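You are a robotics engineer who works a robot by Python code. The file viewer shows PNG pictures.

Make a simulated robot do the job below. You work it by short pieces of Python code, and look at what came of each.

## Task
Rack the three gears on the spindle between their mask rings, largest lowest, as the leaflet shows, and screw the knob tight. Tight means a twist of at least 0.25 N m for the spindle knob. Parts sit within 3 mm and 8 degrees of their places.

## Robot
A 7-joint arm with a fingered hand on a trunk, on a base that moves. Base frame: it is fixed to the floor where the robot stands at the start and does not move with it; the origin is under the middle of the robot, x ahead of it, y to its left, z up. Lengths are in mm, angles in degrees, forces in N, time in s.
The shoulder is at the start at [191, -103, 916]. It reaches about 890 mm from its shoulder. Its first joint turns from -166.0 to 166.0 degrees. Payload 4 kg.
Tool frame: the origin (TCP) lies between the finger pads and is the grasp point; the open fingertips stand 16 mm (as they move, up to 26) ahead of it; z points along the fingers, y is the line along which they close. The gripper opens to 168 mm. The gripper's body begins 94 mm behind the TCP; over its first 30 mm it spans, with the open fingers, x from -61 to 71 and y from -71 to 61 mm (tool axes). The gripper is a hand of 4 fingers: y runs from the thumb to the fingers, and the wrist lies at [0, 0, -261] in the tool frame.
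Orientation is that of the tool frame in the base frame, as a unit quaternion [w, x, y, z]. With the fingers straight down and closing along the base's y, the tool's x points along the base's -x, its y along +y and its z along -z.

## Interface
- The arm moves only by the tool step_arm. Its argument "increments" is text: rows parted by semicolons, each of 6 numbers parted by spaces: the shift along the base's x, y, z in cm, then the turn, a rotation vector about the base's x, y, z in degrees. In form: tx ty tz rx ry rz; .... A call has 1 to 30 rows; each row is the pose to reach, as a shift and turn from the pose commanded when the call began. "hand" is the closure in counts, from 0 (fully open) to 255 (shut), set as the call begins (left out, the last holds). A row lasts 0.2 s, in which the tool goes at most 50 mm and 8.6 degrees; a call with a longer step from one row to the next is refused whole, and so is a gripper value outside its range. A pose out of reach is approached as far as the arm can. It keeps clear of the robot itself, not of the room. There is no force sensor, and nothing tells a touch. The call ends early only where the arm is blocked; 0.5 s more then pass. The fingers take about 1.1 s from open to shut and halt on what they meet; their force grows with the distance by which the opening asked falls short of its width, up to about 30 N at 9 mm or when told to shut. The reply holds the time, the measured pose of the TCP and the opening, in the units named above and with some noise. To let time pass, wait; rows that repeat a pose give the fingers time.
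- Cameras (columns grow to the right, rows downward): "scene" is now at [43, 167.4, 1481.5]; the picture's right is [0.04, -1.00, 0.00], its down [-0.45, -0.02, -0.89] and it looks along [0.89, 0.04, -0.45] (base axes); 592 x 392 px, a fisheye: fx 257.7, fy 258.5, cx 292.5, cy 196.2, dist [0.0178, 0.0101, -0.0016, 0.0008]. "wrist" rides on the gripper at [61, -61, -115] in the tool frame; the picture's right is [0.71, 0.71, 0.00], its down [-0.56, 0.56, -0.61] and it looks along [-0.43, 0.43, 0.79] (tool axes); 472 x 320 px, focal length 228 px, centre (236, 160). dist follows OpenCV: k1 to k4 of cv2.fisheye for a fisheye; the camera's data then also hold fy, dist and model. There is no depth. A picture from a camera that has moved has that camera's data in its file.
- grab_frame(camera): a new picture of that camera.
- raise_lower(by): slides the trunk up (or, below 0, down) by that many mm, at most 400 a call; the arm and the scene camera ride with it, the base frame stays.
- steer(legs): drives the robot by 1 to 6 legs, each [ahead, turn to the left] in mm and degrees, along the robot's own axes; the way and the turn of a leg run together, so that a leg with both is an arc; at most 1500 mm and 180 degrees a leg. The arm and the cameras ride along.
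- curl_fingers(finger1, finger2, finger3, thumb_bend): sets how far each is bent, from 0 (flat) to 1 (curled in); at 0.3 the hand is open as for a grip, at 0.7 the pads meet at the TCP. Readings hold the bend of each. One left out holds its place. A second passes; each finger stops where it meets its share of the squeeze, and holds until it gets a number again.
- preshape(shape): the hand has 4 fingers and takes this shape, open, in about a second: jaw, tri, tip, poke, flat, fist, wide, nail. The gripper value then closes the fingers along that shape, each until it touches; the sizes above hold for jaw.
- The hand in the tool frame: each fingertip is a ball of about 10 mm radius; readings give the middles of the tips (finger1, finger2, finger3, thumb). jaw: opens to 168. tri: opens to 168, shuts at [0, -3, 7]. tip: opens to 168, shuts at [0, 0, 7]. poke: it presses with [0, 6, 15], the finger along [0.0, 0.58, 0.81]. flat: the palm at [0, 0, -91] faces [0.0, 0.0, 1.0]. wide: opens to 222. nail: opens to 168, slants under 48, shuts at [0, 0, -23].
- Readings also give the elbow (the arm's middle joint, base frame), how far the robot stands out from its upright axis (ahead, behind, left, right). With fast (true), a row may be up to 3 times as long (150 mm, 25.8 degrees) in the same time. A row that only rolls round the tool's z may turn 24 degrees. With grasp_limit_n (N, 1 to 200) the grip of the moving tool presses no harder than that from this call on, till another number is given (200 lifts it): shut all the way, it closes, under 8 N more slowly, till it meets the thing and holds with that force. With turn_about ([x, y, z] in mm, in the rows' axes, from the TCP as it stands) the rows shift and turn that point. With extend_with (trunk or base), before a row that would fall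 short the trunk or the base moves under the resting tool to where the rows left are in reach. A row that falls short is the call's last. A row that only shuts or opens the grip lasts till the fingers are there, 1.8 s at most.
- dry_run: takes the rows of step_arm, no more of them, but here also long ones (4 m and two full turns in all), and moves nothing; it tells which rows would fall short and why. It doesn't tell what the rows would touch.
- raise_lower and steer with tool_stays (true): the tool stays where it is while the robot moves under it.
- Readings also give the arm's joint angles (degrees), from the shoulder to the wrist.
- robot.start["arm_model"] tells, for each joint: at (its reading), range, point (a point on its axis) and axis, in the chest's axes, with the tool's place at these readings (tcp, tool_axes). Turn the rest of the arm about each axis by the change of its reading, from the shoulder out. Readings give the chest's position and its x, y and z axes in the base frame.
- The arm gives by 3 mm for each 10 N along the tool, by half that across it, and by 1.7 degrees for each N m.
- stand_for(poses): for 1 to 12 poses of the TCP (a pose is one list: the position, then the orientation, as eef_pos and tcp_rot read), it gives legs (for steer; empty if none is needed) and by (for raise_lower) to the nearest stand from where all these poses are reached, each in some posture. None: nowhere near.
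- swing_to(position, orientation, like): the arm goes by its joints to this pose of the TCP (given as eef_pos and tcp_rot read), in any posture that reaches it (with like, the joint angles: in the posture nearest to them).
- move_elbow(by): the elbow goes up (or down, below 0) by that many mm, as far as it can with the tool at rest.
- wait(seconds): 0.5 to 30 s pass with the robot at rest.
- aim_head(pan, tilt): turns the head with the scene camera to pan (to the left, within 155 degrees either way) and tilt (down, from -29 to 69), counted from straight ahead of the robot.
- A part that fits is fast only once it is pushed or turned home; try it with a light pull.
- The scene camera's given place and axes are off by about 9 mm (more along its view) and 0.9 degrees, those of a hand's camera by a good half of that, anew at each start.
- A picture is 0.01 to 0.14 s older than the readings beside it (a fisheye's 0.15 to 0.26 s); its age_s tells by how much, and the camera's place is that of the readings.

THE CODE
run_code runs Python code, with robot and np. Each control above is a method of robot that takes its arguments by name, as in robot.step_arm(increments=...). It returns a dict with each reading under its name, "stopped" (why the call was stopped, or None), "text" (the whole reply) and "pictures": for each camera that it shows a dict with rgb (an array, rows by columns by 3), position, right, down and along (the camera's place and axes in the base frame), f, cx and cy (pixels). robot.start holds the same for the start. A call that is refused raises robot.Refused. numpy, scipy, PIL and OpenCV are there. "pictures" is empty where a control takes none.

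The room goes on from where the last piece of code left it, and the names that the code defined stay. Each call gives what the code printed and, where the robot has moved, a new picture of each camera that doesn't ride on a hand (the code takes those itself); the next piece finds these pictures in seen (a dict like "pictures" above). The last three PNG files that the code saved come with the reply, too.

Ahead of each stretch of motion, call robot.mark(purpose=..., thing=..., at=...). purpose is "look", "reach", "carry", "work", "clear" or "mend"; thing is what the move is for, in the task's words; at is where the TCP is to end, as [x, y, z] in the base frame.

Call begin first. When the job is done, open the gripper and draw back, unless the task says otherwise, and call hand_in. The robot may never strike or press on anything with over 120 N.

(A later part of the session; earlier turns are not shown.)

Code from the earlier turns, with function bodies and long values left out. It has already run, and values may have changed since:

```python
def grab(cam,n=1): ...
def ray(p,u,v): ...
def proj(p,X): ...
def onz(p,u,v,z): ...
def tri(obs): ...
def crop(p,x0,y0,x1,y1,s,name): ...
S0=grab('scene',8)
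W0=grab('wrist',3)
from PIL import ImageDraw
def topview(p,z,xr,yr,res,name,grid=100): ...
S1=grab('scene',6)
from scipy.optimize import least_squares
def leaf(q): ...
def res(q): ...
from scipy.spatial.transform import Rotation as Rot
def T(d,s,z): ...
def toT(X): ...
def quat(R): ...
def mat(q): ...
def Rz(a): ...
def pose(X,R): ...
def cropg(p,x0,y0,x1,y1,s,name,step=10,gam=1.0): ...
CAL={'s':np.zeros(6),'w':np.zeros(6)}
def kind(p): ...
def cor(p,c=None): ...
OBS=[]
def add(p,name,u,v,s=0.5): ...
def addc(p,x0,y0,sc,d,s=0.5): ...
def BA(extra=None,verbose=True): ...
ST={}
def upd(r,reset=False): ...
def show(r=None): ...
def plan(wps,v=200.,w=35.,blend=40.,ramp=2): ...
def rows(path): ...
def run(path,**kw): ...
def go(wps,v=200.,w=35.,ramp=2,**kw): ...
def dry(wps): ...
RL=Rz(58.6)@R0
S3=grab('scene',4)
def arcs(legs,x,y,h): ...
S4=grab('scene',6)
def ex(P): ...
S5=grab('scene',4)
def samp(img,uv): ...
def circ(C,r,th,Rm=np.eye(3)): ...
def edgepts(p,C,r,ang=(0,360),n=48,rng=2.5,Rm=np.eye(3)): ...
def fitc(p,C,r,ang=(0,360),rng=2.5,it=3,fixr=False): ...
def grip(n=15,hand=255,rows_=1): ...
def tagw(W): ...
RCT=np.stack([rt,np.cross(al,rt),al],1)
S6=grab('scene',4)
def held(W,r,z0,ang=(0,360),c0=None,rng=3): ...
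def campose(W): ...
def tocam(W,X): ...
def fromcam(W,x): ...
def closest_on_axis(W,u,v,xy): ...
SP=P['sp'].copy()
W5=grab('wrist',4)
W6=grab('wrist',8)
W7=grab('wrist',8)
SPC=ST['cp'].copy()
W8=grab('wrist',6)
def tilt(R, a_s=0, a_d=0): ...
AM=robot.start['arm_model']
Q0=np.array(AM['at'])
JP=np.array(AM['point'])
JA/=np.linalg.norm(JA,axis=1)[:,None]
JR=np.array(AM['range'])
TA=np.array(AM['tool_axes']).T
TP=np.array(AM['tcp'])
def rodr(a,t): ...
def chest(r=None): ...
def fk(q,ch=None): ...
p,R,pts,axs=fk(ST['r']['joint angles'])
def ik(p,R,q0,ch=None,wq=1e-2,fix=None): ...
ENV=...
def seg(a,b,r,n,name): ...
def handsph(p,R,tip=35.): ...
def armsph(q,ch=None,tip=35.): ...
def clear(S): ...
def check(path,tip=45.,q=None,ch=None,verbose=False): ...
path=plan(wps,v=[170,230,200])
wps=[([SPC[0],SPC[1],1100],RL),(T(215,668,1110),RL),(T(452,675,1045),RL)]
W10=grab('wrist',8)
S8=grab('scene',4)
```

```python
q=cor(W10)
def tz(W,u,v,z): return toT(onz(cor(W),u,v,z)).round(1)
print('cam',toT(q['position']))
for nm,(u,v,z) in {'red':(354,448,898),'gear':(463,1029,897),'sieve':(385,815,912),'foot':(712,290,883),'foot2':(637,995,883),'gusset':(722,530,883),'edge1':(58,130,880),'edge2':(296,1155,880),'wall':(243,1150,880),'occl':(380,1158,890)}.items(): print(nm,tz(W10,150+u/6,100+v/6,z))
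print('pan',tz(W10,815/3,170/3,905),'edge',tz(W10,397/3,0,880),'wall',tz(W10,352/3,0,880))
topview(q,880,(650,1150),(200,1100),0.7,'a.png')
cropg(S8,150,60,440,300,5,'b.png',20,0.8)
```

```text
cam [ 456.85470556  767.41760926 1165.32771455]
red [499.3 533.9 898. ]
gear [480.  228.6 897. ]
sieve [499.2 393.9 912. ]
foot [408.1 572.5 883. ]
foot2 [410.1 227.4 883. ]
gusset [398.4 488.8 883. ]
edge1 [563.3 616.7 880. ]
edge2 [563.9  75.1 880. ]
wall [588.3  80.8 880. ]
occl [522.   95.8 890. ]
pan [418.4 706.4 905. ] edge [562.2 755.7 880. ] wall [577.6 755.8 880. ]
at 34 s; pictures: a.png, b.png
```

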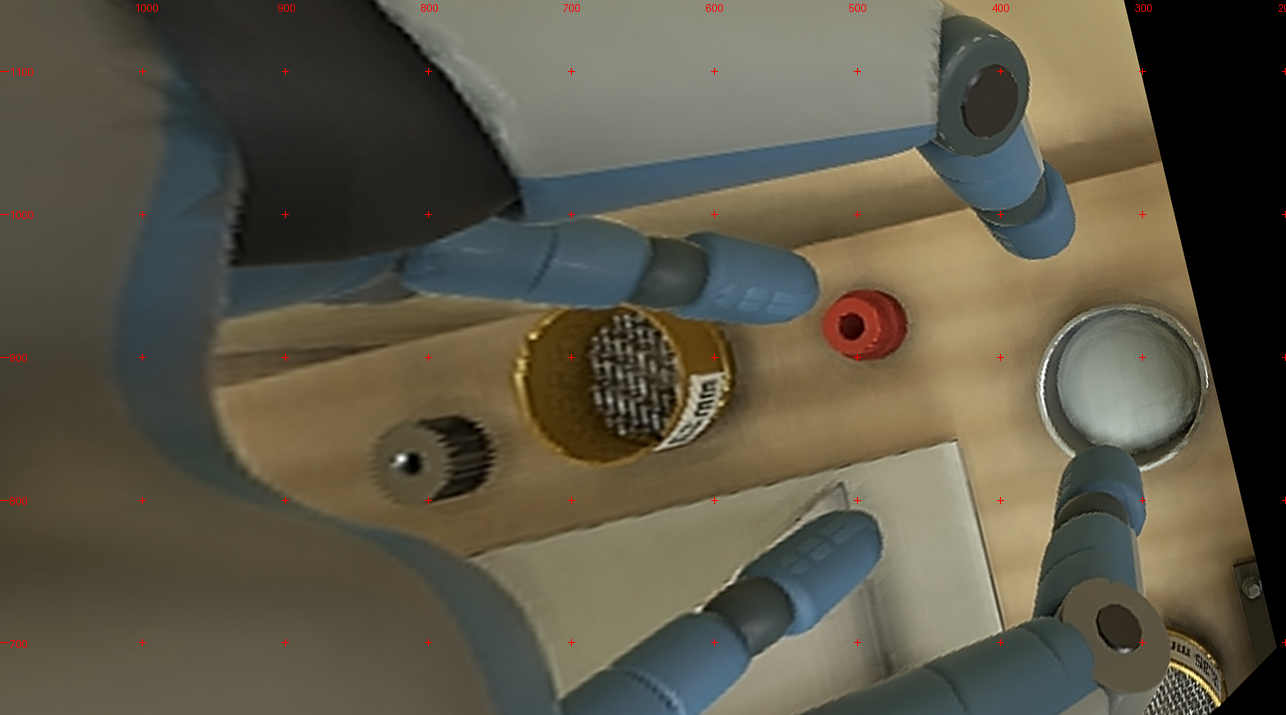

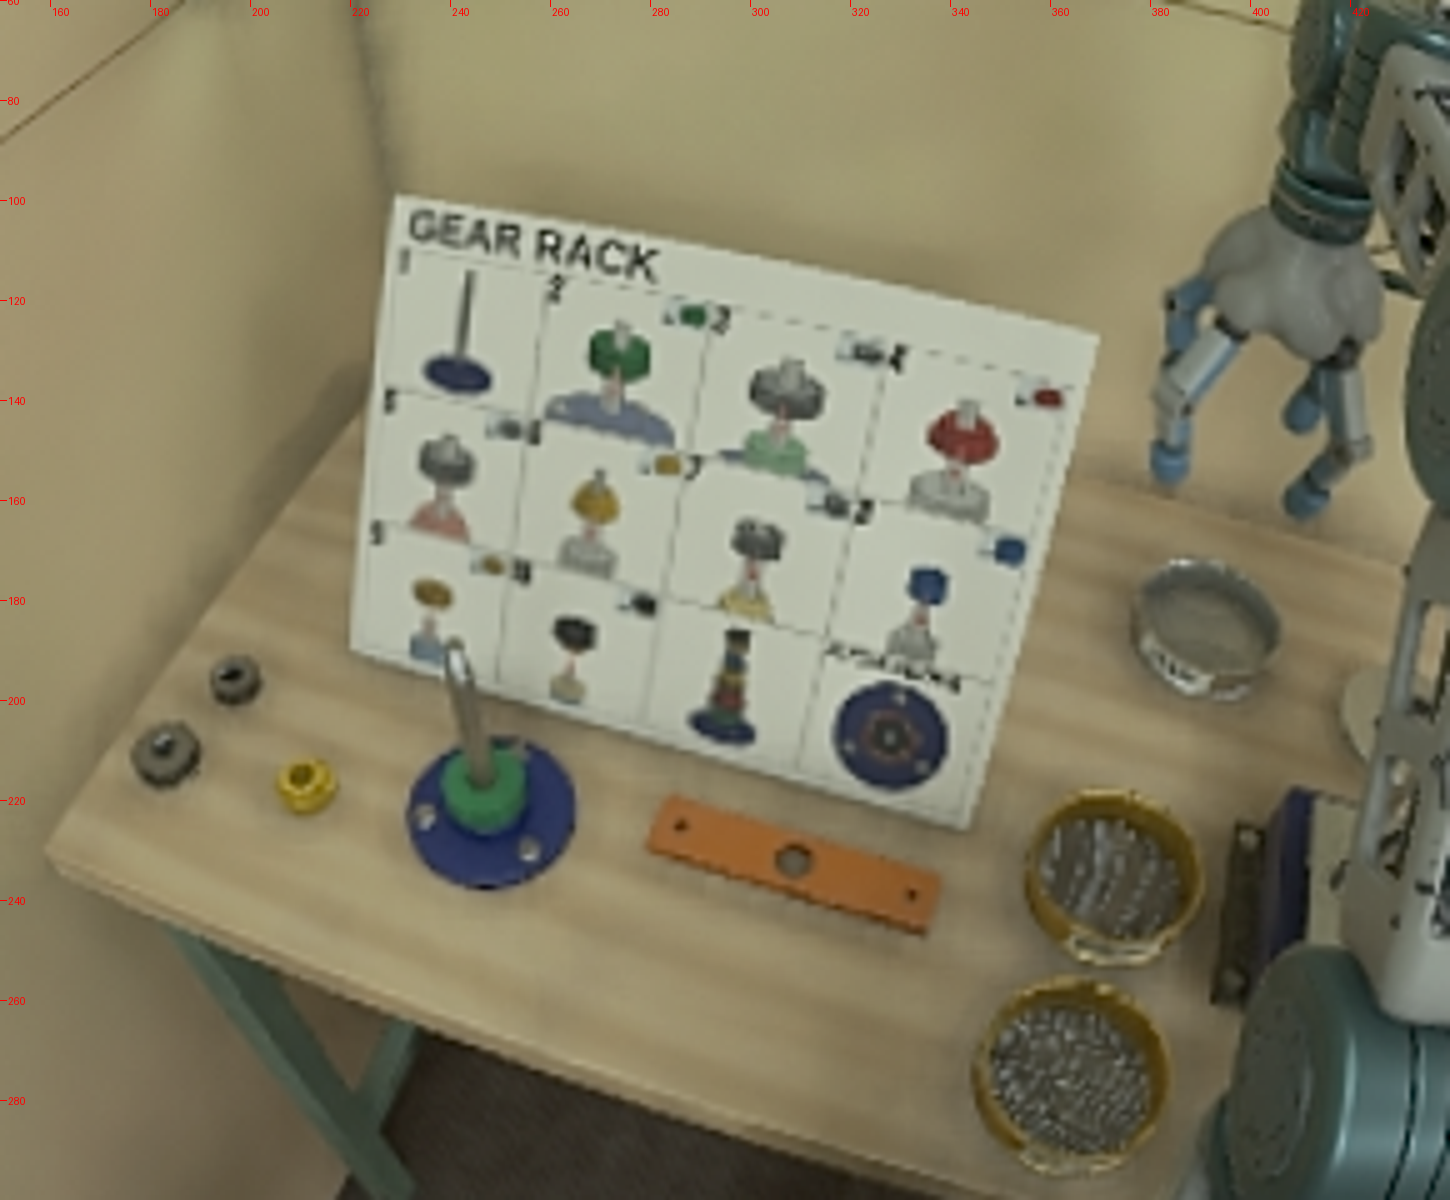

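```python
ch4=(np.array([274.8,142.0,1102.8]),np.array([[0.9076,0.4198,0.0002],[-0.4198,0.9076,-0.0001],[-0.0003,0,1]]).T)
def ring3(c,a,r,n=40):
    a=a/np.linalg.norm(a); u=np.cross(a,[0.3,0.5,0.8]); u/=np.linalg.norm(u); v=np.cross(a,u); t=np.linspace(0,2*np.pi,n)
    return c+r*(np.outer(np.cos(t),u)+np.outer(np.sin(t),v))
def overlay(p,box,s,curves,name,gam=0.7):
    im=cropg(p,*box,s,None,10,gam); d=ImageDraw.Draw(im)
    for c,col in curves:
        uv=(proj(cor(p),c)-box[:2])*s; d.line([tuple(x) for x in uv],fill=col)
    im.save(name)
def armcurves(q,ch,r5=37,h5=55,r6=34,h6=50,fh=38,fw=34):
    p,R,pts,axs=fk(q,ch); cs=[]
    for h in(-h5,h5): cs.append((ring3(pts[4]+axs[4]*h,axs[4],r5),'yellow'))
    for h in(-h6,h6): cs.append((ring3(pts[5]+axs[5]*h,axs[5],r6),'red'))
    for h in(-55,55): cs.append((ring3(pts[3]+axs[3]*h,axs[3],55),'red'))
    f=pts[4]-pts[3]; f/=np.linalg.norm(f); up=np.cross(f,axs[3])
    for a in(-1,1):
        for b in(-1,1): cs.append((np.linspace(pts[3],pts[4],8)+a*fh*up+b*fw*axs[3],'cyan'))
    cs.append((np.array([pts[5],p]),'magenta'))
    return cs
overlay(S4,(230,60,540,260),4,armcurves([4.0,-67.6,-12.6,113.8,-0.8,78.9,-58.9],ch4),'a.png')
overlay(S5,(230,100,520,280),4,armcurves([4.9,-69.6,-4.4,131.1,-0.3,53.6,-58.9],ch4),'b.png')
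addc(S8,150,60,5,{'leafTL':(395,196),'leafTR':(1099,336)})
cropg(S3,125,70,265,110,9,'c.png',10)
```

```text
at 34 s; pictures: a.png, b.png, c.png
```

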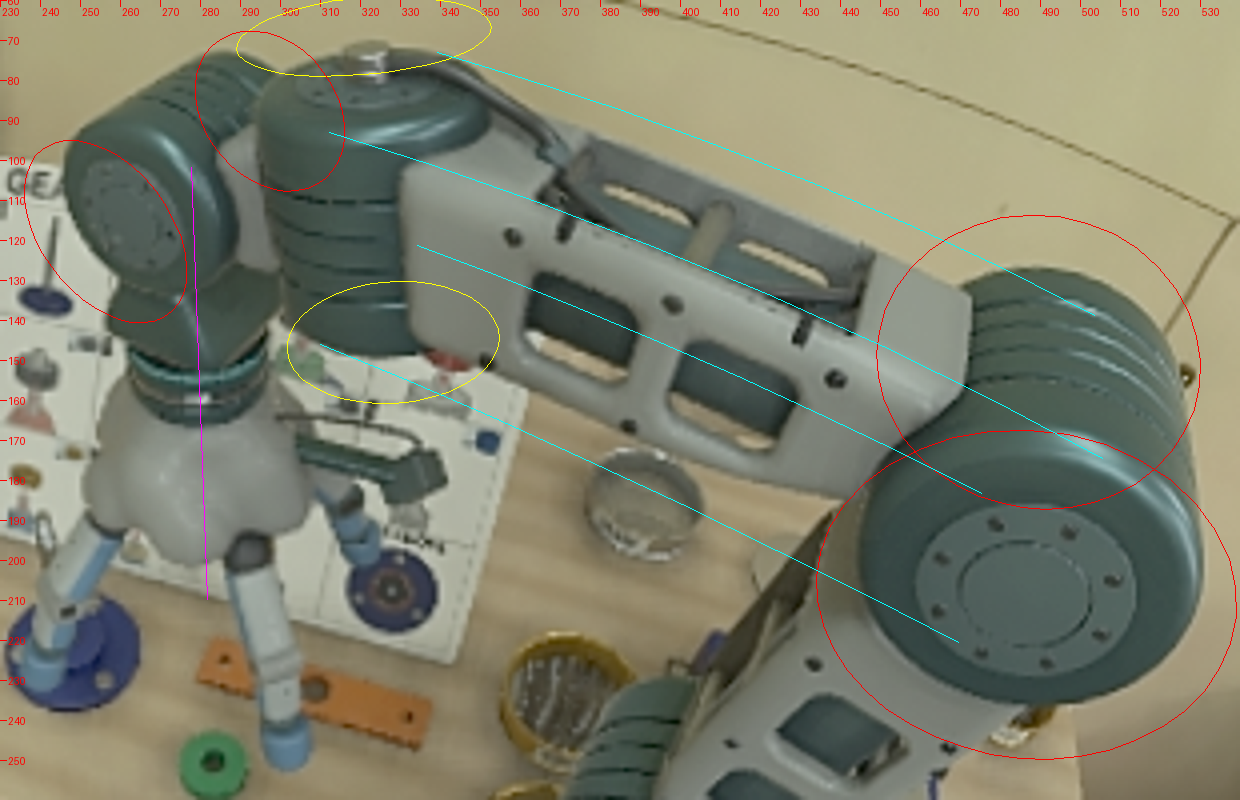

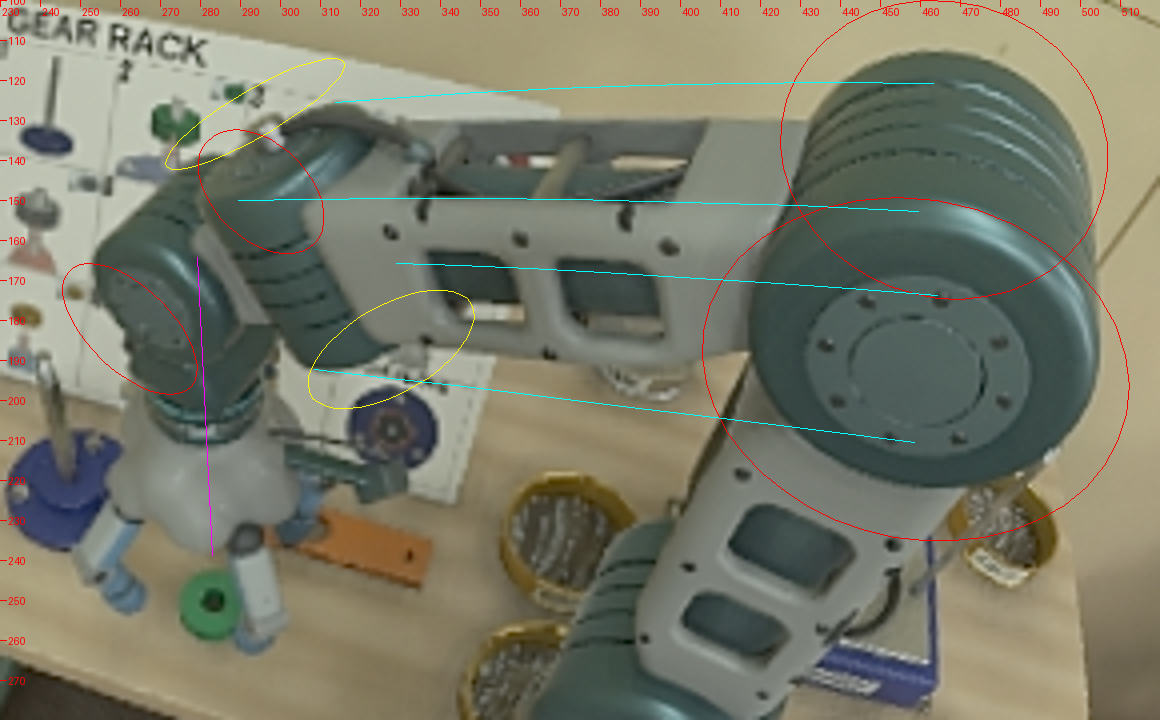

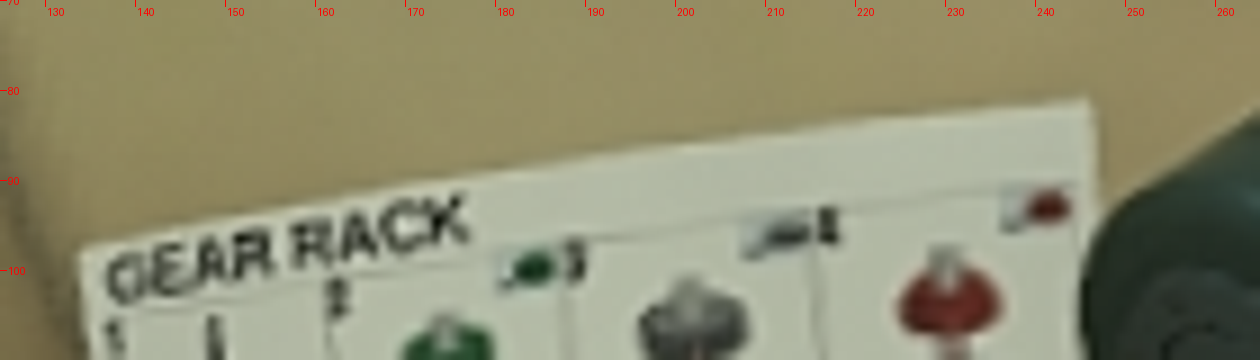

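```python
addc(S3,125,70,9,{'leafTL':(78,247),'leafTR':(1090,97)})
add(W10,'red',150+354/6,100+448/6)
addc(W5,180,60,7,{'b3':(185,121),'b2':(509,300)},0.6); addc(W6,180,60,7,{'b3':(190,150),'b2':(531,340),'sp':(459,676)},0.6); addc(W7,180,60,7,{'b3':(175,171),'sp':(454,753)},0.6); addc(W8,160,60,5,{'b1':(535,64),'gs':(295,941),'gm':(533,958)},0.7)
P=BA(ex,False); print(CAL)
for n in ('leafTL','leafTR','leafBL','leafBR','cornL','cornR','sp','gs','gm','yel','green'): print(n,toT(P[n]).round(1),[np.round(proj(cor(p),P[n])[0]-[u,v],1).tolist() for p,m,u,v,_ in OBS if m==n])
overlay(S4,(230,60,540,260),4,armcurves([4.0,-67.6,-12.6,113.8,-0.8,78.9,-58.9],ch4,35,43,32,42,32,27),'a.png')
```

```text
{'s': array([ 9.15039617,  1.56032086, 10.04160295,  0.24264385,  0.73240473,
        0.12078236]), 'w': array([-3.59188755, -1.88991878, -8.542487  ,  0.27338978, -0.32335358,
        0.36049793])}
leafTL [ 369.2  150.8 1144. ] [[-0.0, 0.3], [0.3, -0.2], [-0.2, -0.2], [0.1, 0.2]]
leafTR [ 364.9  571.6 1144.4] [[-0.3, 0.3], [0.1, -0.5], [0.0, -0.2], [0.5, 0.5]]
leafBL [218.5 149.4 882.3] [[-0.4, 0.1], [0.0, -0.3], [0.1, -0.1], [0.5, 0.2]]
leafBR [216.7 569.8 883.1] [[0.4, -0.4], [-0.6, 0.1], [0.1, -0.2], [0.1, 0.4]]
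cornL [  6.   29.1 880.5] [[-0.1, 0.4], [-0.1, -0.8], [-0.1, 0.3], [0.2, -0.2], [-0.1, -0.1]]
cornR [  -1.8 1141.   880.5] [[-0.2, -0.1], [-0.0, 0.0], [0.1, -0.4], [-0.3, 0.3]]
sp [ 133.9  295.2 1042.2] [[-0.1, 0.7], [0.2, -0.1], [-0.3, -0.3], [0.1, 0.0], [-0.4, 0.4], [-0.6, -0.4], [0.1, -0.1], [-0.1, -0.2], [0.3, -0.2]]
gs [164.5  90.  898.3] [[-0.1, -0.0], [-0.1, -0.6], [-0.2, -0.3], [-0.4, -0.3], [-0.1, 0.5], [0.4, -0.3], [-0.2, -1.1]]
gm [ 96.4  76.7 897.8] [[-0.2, 0.6], [0.6, 0.3], [0.4, -0.1], [0.3, 0.3], [0.5, 0.4], [0.0, 0.3], [-0.7, 0.0]]
yel [109.4 177.  898.3] [[-0.2, -0.1], [0.1, -0.6], [-0.1, -0.3], [0.2, 0.2], [0.4, 0.1], [-0.1, -0.3]]
green [ 76.7 428.3 895.2] [[0.1, 0.9], [0.0, 0.2], [-0.0, 0.2], [0.4, 0.5], [-0.2, 0.1], [-0.3, -0.4], [0.2, 0.3]]
at 34 s; pictures: a.png
```

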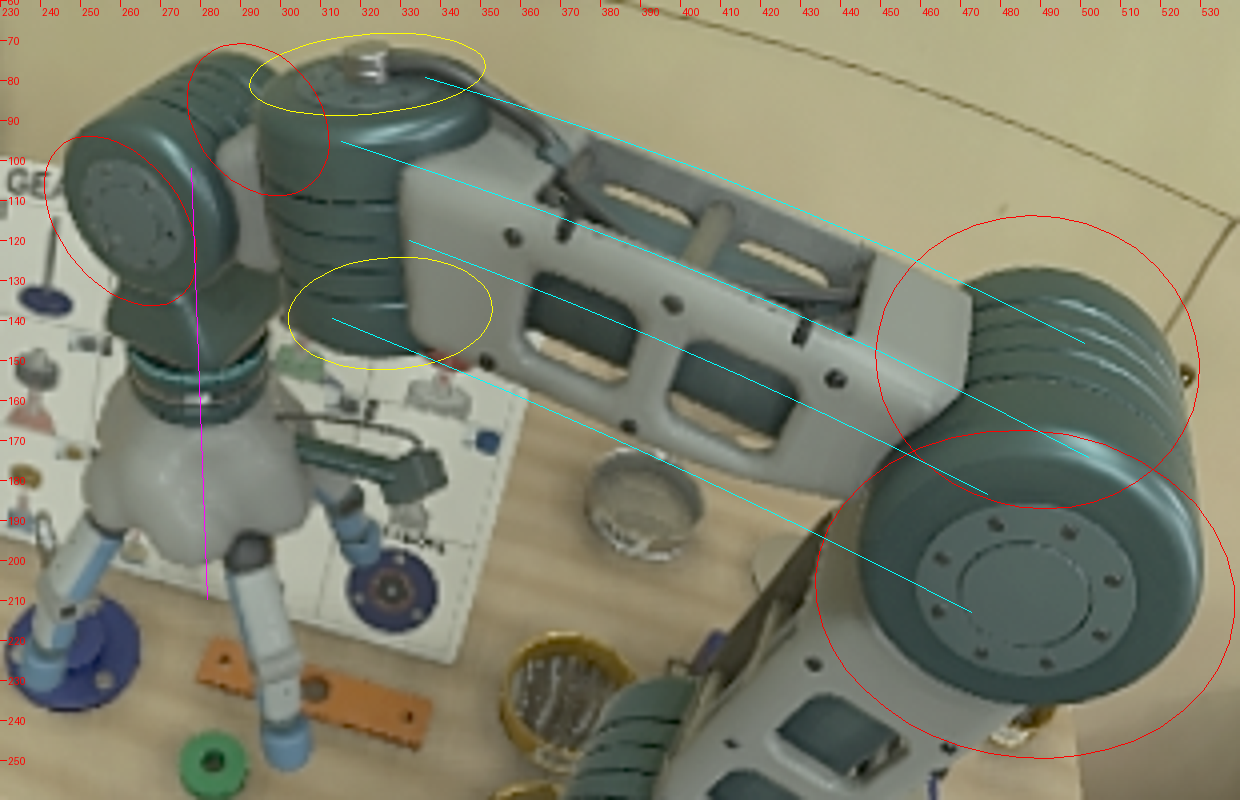

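```python
ENV.update(wall_d=572.,leaf=[(218,882),(368,1145)],leaf_s=(149,571))
def armsph(q,ch=None,tip=35.):
    p,R,pts,axs=fk(q,ch); S=handsph(p,R,tip)
    S+=seg(pts[2],pts[3],42,6,'upper'); S+=seg(pts[3]-axs[3]*15,pts[3]+axs[3]*15,50,2,'elbow')
    f=pts[4]-pts[3]; f/=np.linalg.norm(f); up=np.cross(f,axs[3])
    for a in(-1,1):
        for b in(-1,1): S+=seg(pts[3]+a*26*up+b*21*axs[3],pts[4]+a*26*up+b*21*axs[3],7,16,'fore')
    for h in(-37,0,37): S+=[(c,6,'j5') for c in ring3(pts[4]+axs[4]*h,axs[4],30,17)]+[(pts[4]+axs[4]*h,6,'j5')]
    for h in(-35,0,35): S+=[(c,6,'j6') for c in ring3(pts[5]+axs[5]*h,axs[5],27,13)]
    return S
wps=[(T(385,668,1170),RL)]
check(plan(wps),52)
go(wps,v=150)
W11=grab('wrist',8); S9=grab('scene',4)
cropg(W11,0,0,472,320,3,'a.png',20)
cropg(W11,160,150,300,300,8,'b.png',10,0.8)
```

```text
ikerr 0.0 q [  27.  -28.   17.   62.    0.  101. -123.] {'lwall': (575, 'finger', 4), 'bwall': (54, 'finger', 0), 'table': (155, 'tip', 0), 'leaf': (29, 'finger', 2), 'post': (125, 'finger', 3), 'spindle': (383, 'finger', 3)}
t 36.1 pos [843.0, 330.7, 1169.4] T [ 384.8  667.5 1169.4] cmd-err [-0.3  0.4 -0.6] [-0.2  0.  -0. ] w 94.4 J [18.9, -16.8, 15.1, 65.2, -0.4, 99.8, -125.6] elbT [ 112.  713. 1348.] trunk [-587.0, 3.0] stopped None
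at 36 s; pictures: scene, a.png, b.png
```

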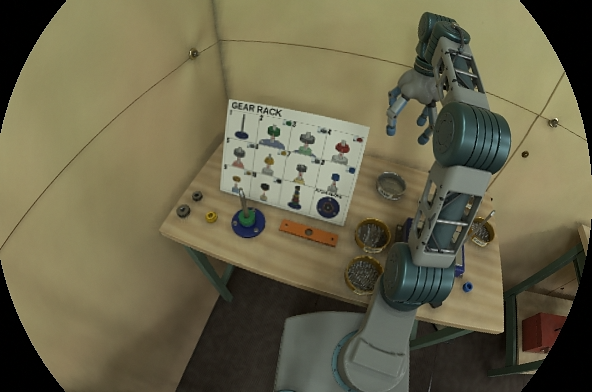

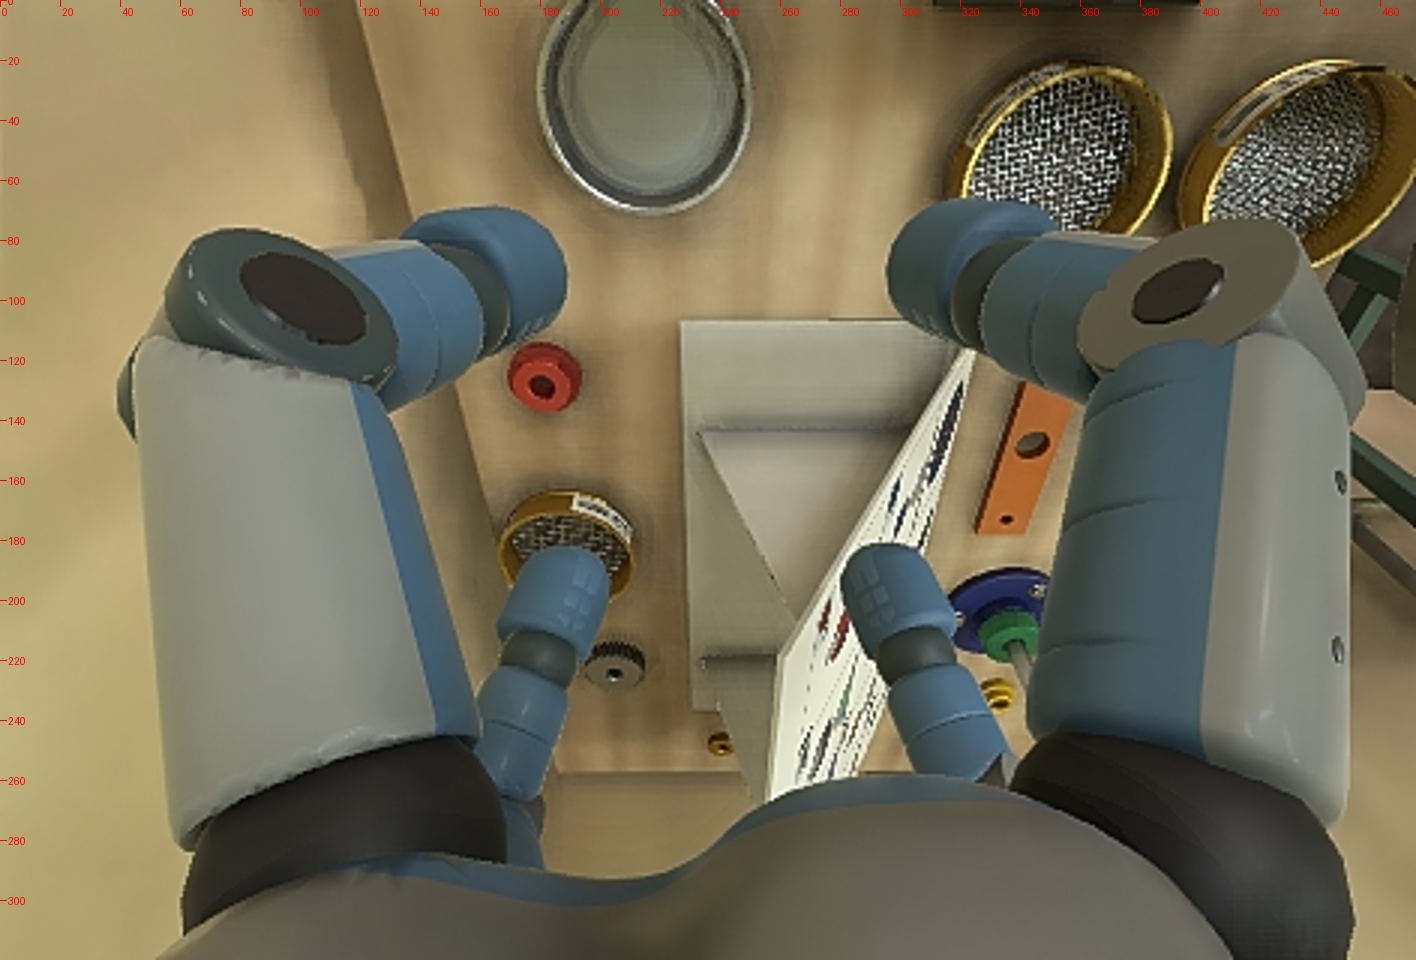

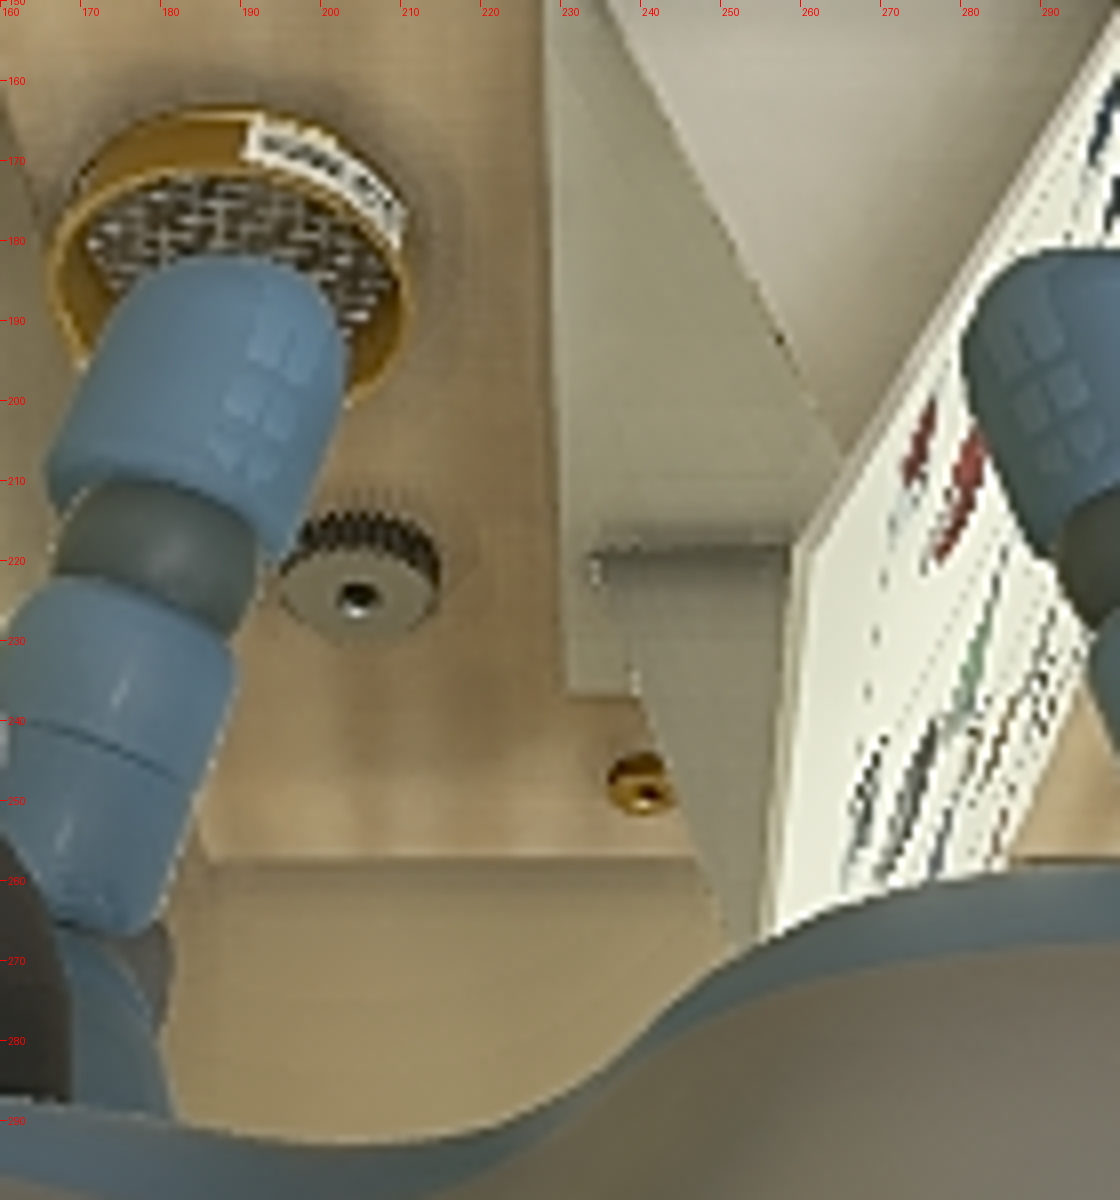

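```python
add(W10,'gl',150+463/6,100+1029/6); add(W11,'gl',160+357/8,150+599/8); add(W11,'red',542/3,386/3); add(W11,'leafTR',160+808/8,150+552/8)
add(W10,'footR',150+712/6,100+290/6); add(W11,'footR',681/3,321/3)
P=BA(ex,False)
for n in ('gl','red','leafTR','footR'): print(n,toT(P[n]).round(1))
print('washer',tz(W11,160+647/8,150+792/8,888),'left edge',tz(W11,160+400/8,150+857/8,880),'footL',tz(W11,160+568/8,150+697/8,883),'gusset',tz(W11,160+592/8,150+556/8,883))
for nm,(p,u,v) in {'f1':(S1,175,350),'f2':(S1,246,250),'f3':(S1,210,300),'f4':(S4,215,287)}.items(): print(nm,tz(p,u,v,0))
# knuckle pins in the tool frame from the wrist camera
c=CAL['w']; Rcam=RCT@Rot.from_rotvec(np.radians(c[3:])).as_matrix(); pcam=np.array([59.2,-59.2,-115.1])+RCT@c[:3]; print('cam in tool',pcam)
def toolray(u,v): d=np.array([(u-236)/228.2,(v-160)/228.2,1]); return Rcam@d/np.linalg.norm(d)
for nm,(ul,vl,ur,vr) in {'93':(300/3,297/3,1186/3,288/3),'57':(303/3,298/3,1178/3,290/3),'52':(328/3,304/3,1166/3,294/3),'45':(100+77/4,60+183/4,0,0),'30':(100+178/4,60+224/4,100+997/4,60+215/4)}.items():
    d=toolray(ul,vl); a=pcam+d*(10-pcam[0])/d[0]
    d=toolray(ur,vr); b=pcam+d*(-10-pcam[1])/d[1]
    print(nm,a.round(1),b.round(1))
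cropg(S1,150,110,300,360,4,'a.png',10,0.6)
overlay(W0,(215,160,305,225),12,[(circ([565.5,47.5,z],r,np.linspace(0,6.3,40)),'red') for z,r in ((900.5,21),(880,21))],'b.png',0.5)
cropg(S9,370,0,500,160,7,'c.png',10,0.7)
```

```text
gl [479.9 228.8 897.2]
red [498.5 537.7 902. ]
leafTR [ 364.8  571.5 1144.6]
footR [408.  573.7 884.1]
washer [377.3  92.3 888. ] left edge [481.   30.2 880. ] footL [407.7 149.4 883. ] gusset [397.7 234.1 883. ]
f1 [-690.9   -0.     0. ]
f2 [45.8 11.7  0. ]
f3 [-333.9    3.8    0. ]
f4 [ 92.7 -54.5   0. ]
cam in tool [  61.47370975  -66.49539692 -120.59425515]
93 [ 10.  -77.2 -50.7] [ 77.  -10.  -49.8]
57 [ 10.  -76.9 -50.5] [ 76.5 -10.  -49.3]
52 [ 10.  -74.9 -48.8] [ 75.5 -10.  -48.7]
45 [ 10.  -71.9 -47.6] [ 123.3  -10.  -219. ]
30 [ 10.  -63.6 -43.6] [ 63.7 -10.  -43.2]
at 36 s; pictures: a.png, b.png, c.png
```

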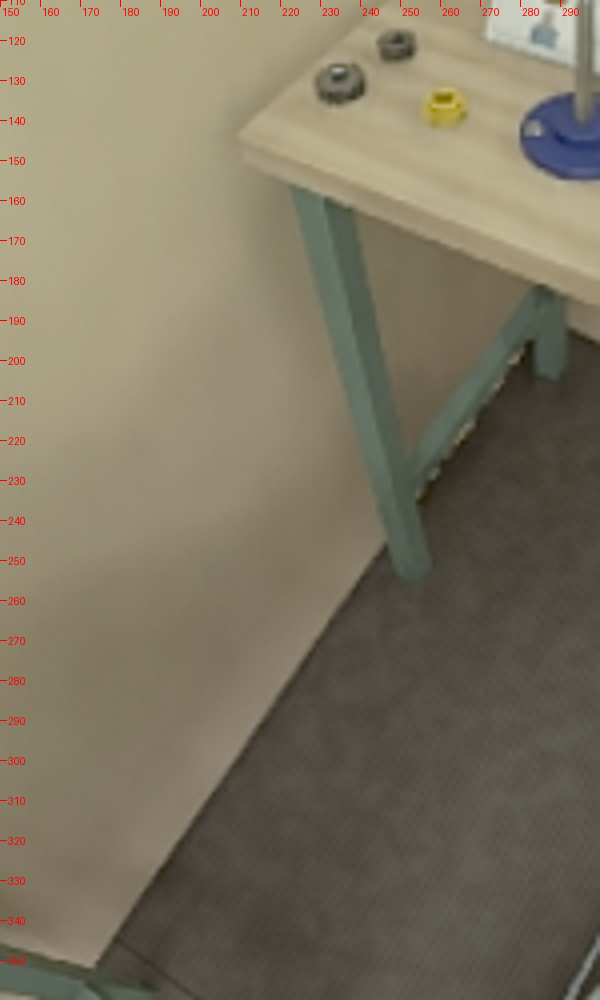

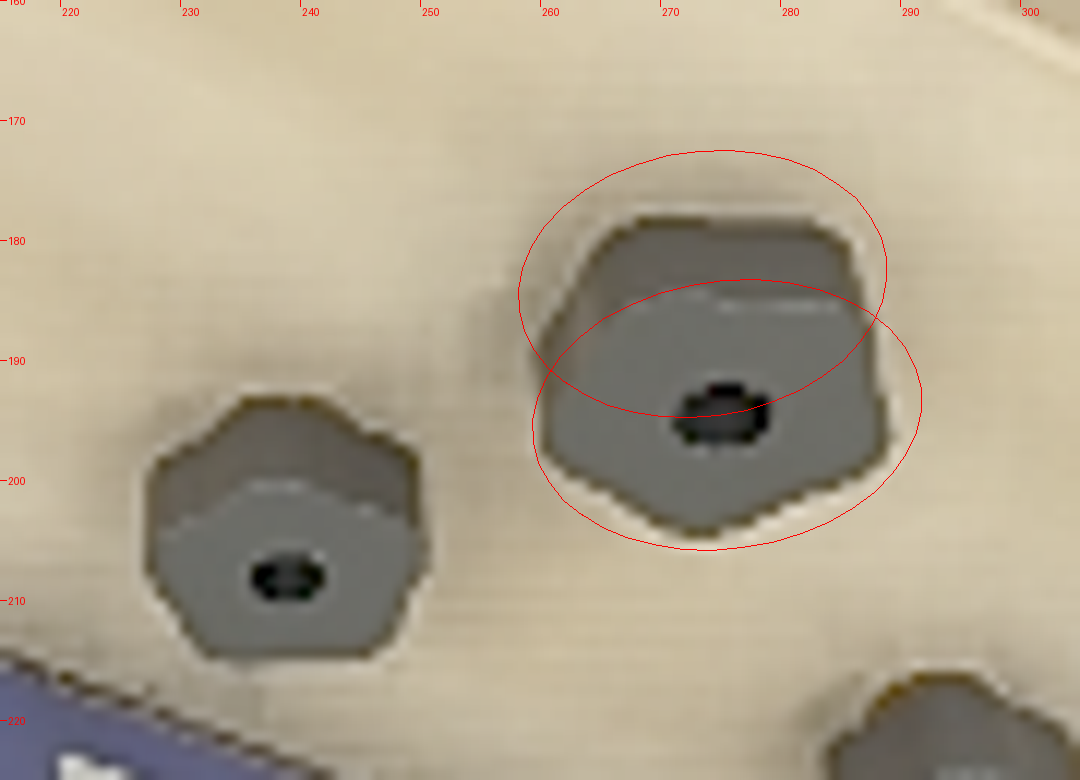

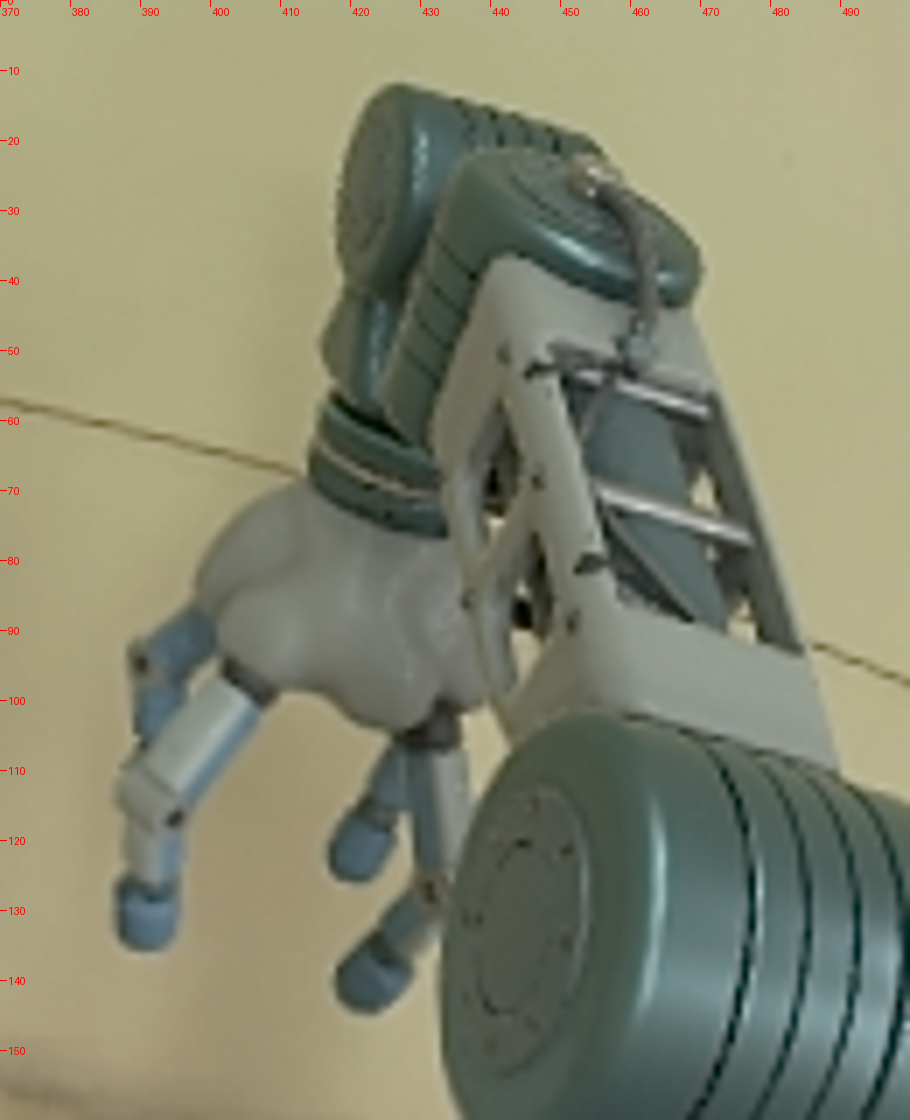

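```python
ENV.update(wall_s=13.,wall_d=576.)
def handsph(p,R,tip=35.):
    S=[]; f=lambda v:p+R@np.array(v,float)
    S+=seg(f([0,0,-261]),f([0,0,-150]),34,5,'wrist')
    kn=np.interp(tip,[10,30,45,57,94],[50,64,72,77,77]); kz=np.interp(tip,[10,30,57],[-40,-43.5,-50])
    for e in ([1,0],[-1,0],[0,1],[0,-1]):
        e=np.array(e+[0.]); S.append((f(e*30+[0,0,-118]),31,'palm'))
        S+=seg(f(e*45+[0,0,-95]),f(e*kn+[0,0,kz]),14,4,'finger'); S+=seg(f(e*kn+[0,0,kz]),f(e*tip+[0,0,6.5]),10,4,'tip')
    S+=seg(f([25,-25,-140]),f([64,-64,-124]),10,3,'cam'); S.append((f([66,-68,-125]),20,'cam'))
    return S
deck=[tz(S9,u,v,943) for u,v in ((286,318),(310,312.5),(330,311.5),(355,312))]; print(deck)
ch_=chest(); print([ (ch_[1].T@(T(*x)-ch_[0])).round() for x in deck]); print('leg',tz(S1,253,255,0))
TG={'gl':(480,229,899,40),'red':(498.5,538,899,36),'washer':(377,92,897,30),'gm':(96.4,77,898,37),'gs':(164.5,90,898,32),'yel':(109,177,898,33),'blue':(115,989,898,30),'knob':(48,878,900,37),'sp':(134,295,1070,35),'over':(440,240,1180,40)}
def chest_at(d,s,h): return (T(d,s,1102.8),Rz(13.6+h))
def best(tg,ch,R=RL):
    d,s,z,tip=tg; p=T(d,s,z); rel=ch[1].T@(p-ch[0])-[60,0,0]; az=-np.degrees(np.arctan2(rel[1],rel[0])); dist=np.hypot(*rel[:2])
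    q0=np.array([az,0,30,80,0,70,-90.]) if dist>520 else np.array([az+60*np.sign(-az),-80*np.sign(-az),10,100,0,70,-90.])
    q,e=ik(p,R,q0,ch); c=clear(armsph(q,ch,tip)); return q.round(),round(e,1),{k:v for k,v in c.items() if v[0]<30 and k!='table'}
for st in ((-203,400,10),(-203,450,10),(-203,400,-10)):
    ch=chest_at(*st); print(st)
    for k,tg in TG.items(): print('  ',k,*best(tg,ch))
```

```text
[array([-106.4,  501.1,  943. ]), array([-76.7, 548.8, 943. ]), array([-60.9, 592.3, 943. ]), array([-46.1, 649.4, 943. ])]
[array([ 145.,  192., -160.]), array([ 165.,  139., -160.]), array([ 172.,   93., -160.]), array([ 176.,   34., -160.])]
leg [38.3 68.3  0. ]
(-203, 400, 10)
   gl [  -1.   -4.   45.   74.   -0.   62. -119.] 0.0 {'leaf': (20, 'j5')}
   red [  28.   -7.   48.   67.   -0.   65. -146.] 0.0 {'bwall': (16, 'finger'), 'leaf': (25, 'j5')}
   washer [ -18.   -3.   35.   91.   -0.   54. -104.] 0.0 {'lwall': (20, 'finger'), 'leaf': (8, 'j6')}
   gm [ 21. -89.  21. 114.  -0.  45. -58.] 0.0 {'lwall': (2, 'finger')}
   gs [ 27. -83.  25. 108.  -0.  48. -68.] 0.0 {'lwall': (17, 'finger'), 'leaf': (22, 'finger')}
   yel [ 38. -98.  13. 126.  -0.  41. -65.] 0.0 {'spindle': (5, 'cam')}
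   blue [ 100.  -22.   78.   12.  -71.   90. -131.] 0.0 {}
   knob [ 147.  -78.   77.   13.  -84.   90. -110.] 0.0 {}
   sp [  57. -100.  -11.  115.   -0.   76.  -82.] 0.0 {'spindle': (23, 'tip')}
   over [  -4.   -0.   39.   26.   -0.  115. -121.] 1.2 {}
(-203, 450, 10)
   gl [  -6.   -3.   48.   68.   -0.   64. -115.] 0.0 {'leaf': (16, 'j5')}
   red [  24.   -7.   46.   71.   -0.   63. -142.] 0.0 {'bwall': (16, 'finger'), 'leaf': (28, 'j5')}
   washer [ -22.   -2.   41.   81.   -0.   58. -101.] 0.0 {'lwall': (20, 'finger'), 'leaf': (9, 'j6')}
   gm [ 14. -82.  25. 107.  -0.  48. -56.] 0.0 {'lwall': (2, 'finger')}
   gs [ 19. -78.  29. 101.  -0.  50. -66.] 0.0 {'lwall': (17, 'finger'), 'leaf': (22, 'finger')}
   yel [ 30. -93.  17. 120.  -0.  43. -62.] 0.0 {'spindle': (5, 'cam')}
   blue [ 117.  -47.   78.   12.  -77.   90. -118.] 0.0 {}
   knob [ 164. -104.   55.   54.  -12.   73. -172.] 24.4 {}
   sp [ 47. -96.  -8. 113.  -0.  76. -76.] 0.0 {'spindle': (23, 'tip')}
   over [  -9.    0.   41.   23.   -0.  115. -116.] 9.3 {}
(-203, 400, -10)
   gl [ -23.   -4.   46.   72.   -0.   63. -118.] 0.0 {'leaf': (18, 'j5')}
   red [   7.   -7.   47.   69.   -0.   64. -144.] 0.0 {'bwall': (16, 'finger'), 'leaf': (27, 'j5')}
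   washer [ -40.   -2.   37.   87.   -0.   56. -103.] 0.0 {'lwall': (20, 'finger'), 'leaf': (8, 'j6')}
   gm [ -2. -86.  23. 111.  -0.  46. -57.] 0.0 {'lwall': (2, 'finger')}
   gs [  3. -81.  27. 105.  -0.  49. -67.] 0.0 {'lwall': (17, 'finger'), 'leaf': (22, 'finger')}
   yel [ 15. -96.  15. 123.  -0.  42. -64.] 0.0 {'spindle': (5, 'cam')}
   blue [  88.  -34.   78.   12.  -75.   90. -124.] 0.0 {}
   knob [ -21.  106.   77.   13.  -76.   90. -154.] 0.0 {}
   sp [ 33. -98. -10. 114.  -0.  76. -79.] 0.0 {'spindle': (23, 'tip')}
   over [ -26.    0.   39.   25.   -0.  115. -119.] 4.3 {}
at 36 s; pictures: none, as the robot has not moved
```

```python
wps=[(T(365,625,1186),RL),(T(325,470,1186),RL)]
qe=check(plan(wps),52)
# preview of the arm during the drive
x,y,h=ST['r']['robot x, y, heading']; b0=toT([x,y,0]); b1=np.array([-198,425,0]); H=np.degrees(np.arctan2(b0[1]-b1[1],b1[0]-b0[0])); L=np.hypot(*(b1-b0)[:2]); print(b0,H,L)
q=qe
for b,hh in [(b0,a) for a in np.linspace(h-13.6,H,4)]+[(b0+(b1-b0)*t,H) for t in (.33,.66,1)]+[(b1,a) for a in np.linspace(H,12,4)]:
    ch=chest_at(b[0],b[1],hh); q,e=ik(wps[-1][0],RL,q,ch); print(round(hh),q.round(),round(e,1),{k:v for k,v in clear(armsph(q,ch,52)).items() if v[0]<60})
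```

```text
ikerr 0.0 q [  -0.  -22.   15.   62.    0.  103. -102.] {'lwall': (390, 'finger', 7), 'bwall': (127, 'finger', 0), 'table': (181, 'upper', 0), 'leaf': (23, 'tip', 5), 'post': (139, 'tip', 0), 'spindle': (230, 'tip', 7)}
[-213.07011758  714.0186097     0.        ] 87.0151649350174 289.4112388886432
11 [   0.  -22.   15.   61.    0.  103. -103.] 0.0 {'leaf': (23, 'tip')}
36 [  20.  -10.   14.   64.    0.  103. -109.] 0.0 {'leaf': (23, 'tip')}
62 [  40.    2.   16.   60.    0.  104. -115.] 0.0 {'leaf': (23, 'tip')}
87 [  60.   11.   24.   49.    0.  107. -119.] 0.0 {'leaf': (23, 'tip')}
87 [  66.   16.   16.   61.    0.  103. -130.] 0.0 {'leaf': (23, 'tip')}
87 [  74.   20.   13.   65.    0.  102. -142.] 0.0 {'leaf': (23, 'tip')}
87 [  83.   22.   15.   62.    0.  103. -153.] 0.0 {'leaf': (23, 'tip')}
87 [  83.   22.   15.   62.    0.  103. -153.] 0.0 {'leaf': (23, 'tip')}
62 [  65.   12.    7.   73.    0.  100. -150.] 0.0 {'leaf': (23, 'tip')}
37 [  46.    2.    1.   80.    0.   99. -145.] 0.0 {'leaf': (23, 'tip')}
12 [  25.  -10.   -2.   83.    0.   99. -139.] 0.0 {'leaf': (23, 'tip')}
at 36 s; pictures: none, as the robot has not moved
```

```python
robot.mark(purpose="reach",thing="large gear",at=T(480,229,899).round().tolist())
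go(wps,v=180)
W12=grab('wrist',6)
h0=h-13.6
r=upd(robot.steer(legs=[[0,round(H-h0,1)],[round(L,1),0],[0,round(12-H,1)]],tool_stays=True),True); print(r['text']); show(); print(toT([*r['robot x, y, heading'][:2],0]))
W13=grab('wrist',8); S10=grab('scene',4)
cropg(W12,0,0,472,320,3,'a.png',20)
cropg(W13,0,0,472,320,3,'b.png',20)
```

```text
t 38.1 pos [736.8, 506.6, 1187.2] T [ 323.   471.6 1187.2] cmd-err [-1.6 -2.   1.2] [-0.2  0.  -0. ] w 94.4 J [0.1, -21.8, 15.2, 61.7, -0.2, 103.3, -102.0] elbT [  97.  618. 1347.] trunk [-587.0, 3.0] stopped None
time: 66.1
eef_pos: [737.0, 499.3, 1185.8]
tcp_rot: [-0.002, -0.484, 0.875, -0.001]
width: 94.4
shape: jaw
bend: [0.47, 0.47, 0.47, 0.47]
fingertips: [[57.3, 0.3, 6.5], [-0.2, 56.9, 6.9], [-57.0, 0.2, 5.5], [-0.2, -57.1, 6.4]]
joint angles: [24.6, -6.3, -0.9, 81.9, -1.4, 99.2, -138.4]
elbow: [463.9, 460.7, 1365.2]
trunk travel left (down, up): [-588.0, 2.0]
robot x, y, heading: [213.5, 425.3, 26.6]
stands out: [589.0, 262.0, 267.0, 277.0]
chest position: [213.0, 424.3, 1103.6]
chest axes: [[0.8952, 0.4458, -0.0001], [-0.4458, 0.8952, -0.0002], [0.0, 0.0002, 1.0]]
head pan, tilt: [8.0, 52.0]
t 66.1 pos [737.0, 499.3, 1185.8] T [ 321.4  478.7 1185.8] cmd-err [0. 0. 0.] [0. 0. 0.] w 94.4 J [24.6, -6.3, -0.9, 81.9, -1.4, 99.2, -138.4] elbT [  47.  452. 1365.] trunk [-588.0, 2.0] stopped None
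[-204.7735564   427.53681783    0.        ]
at 66 s; pictures: scene, a.png, b.png
```

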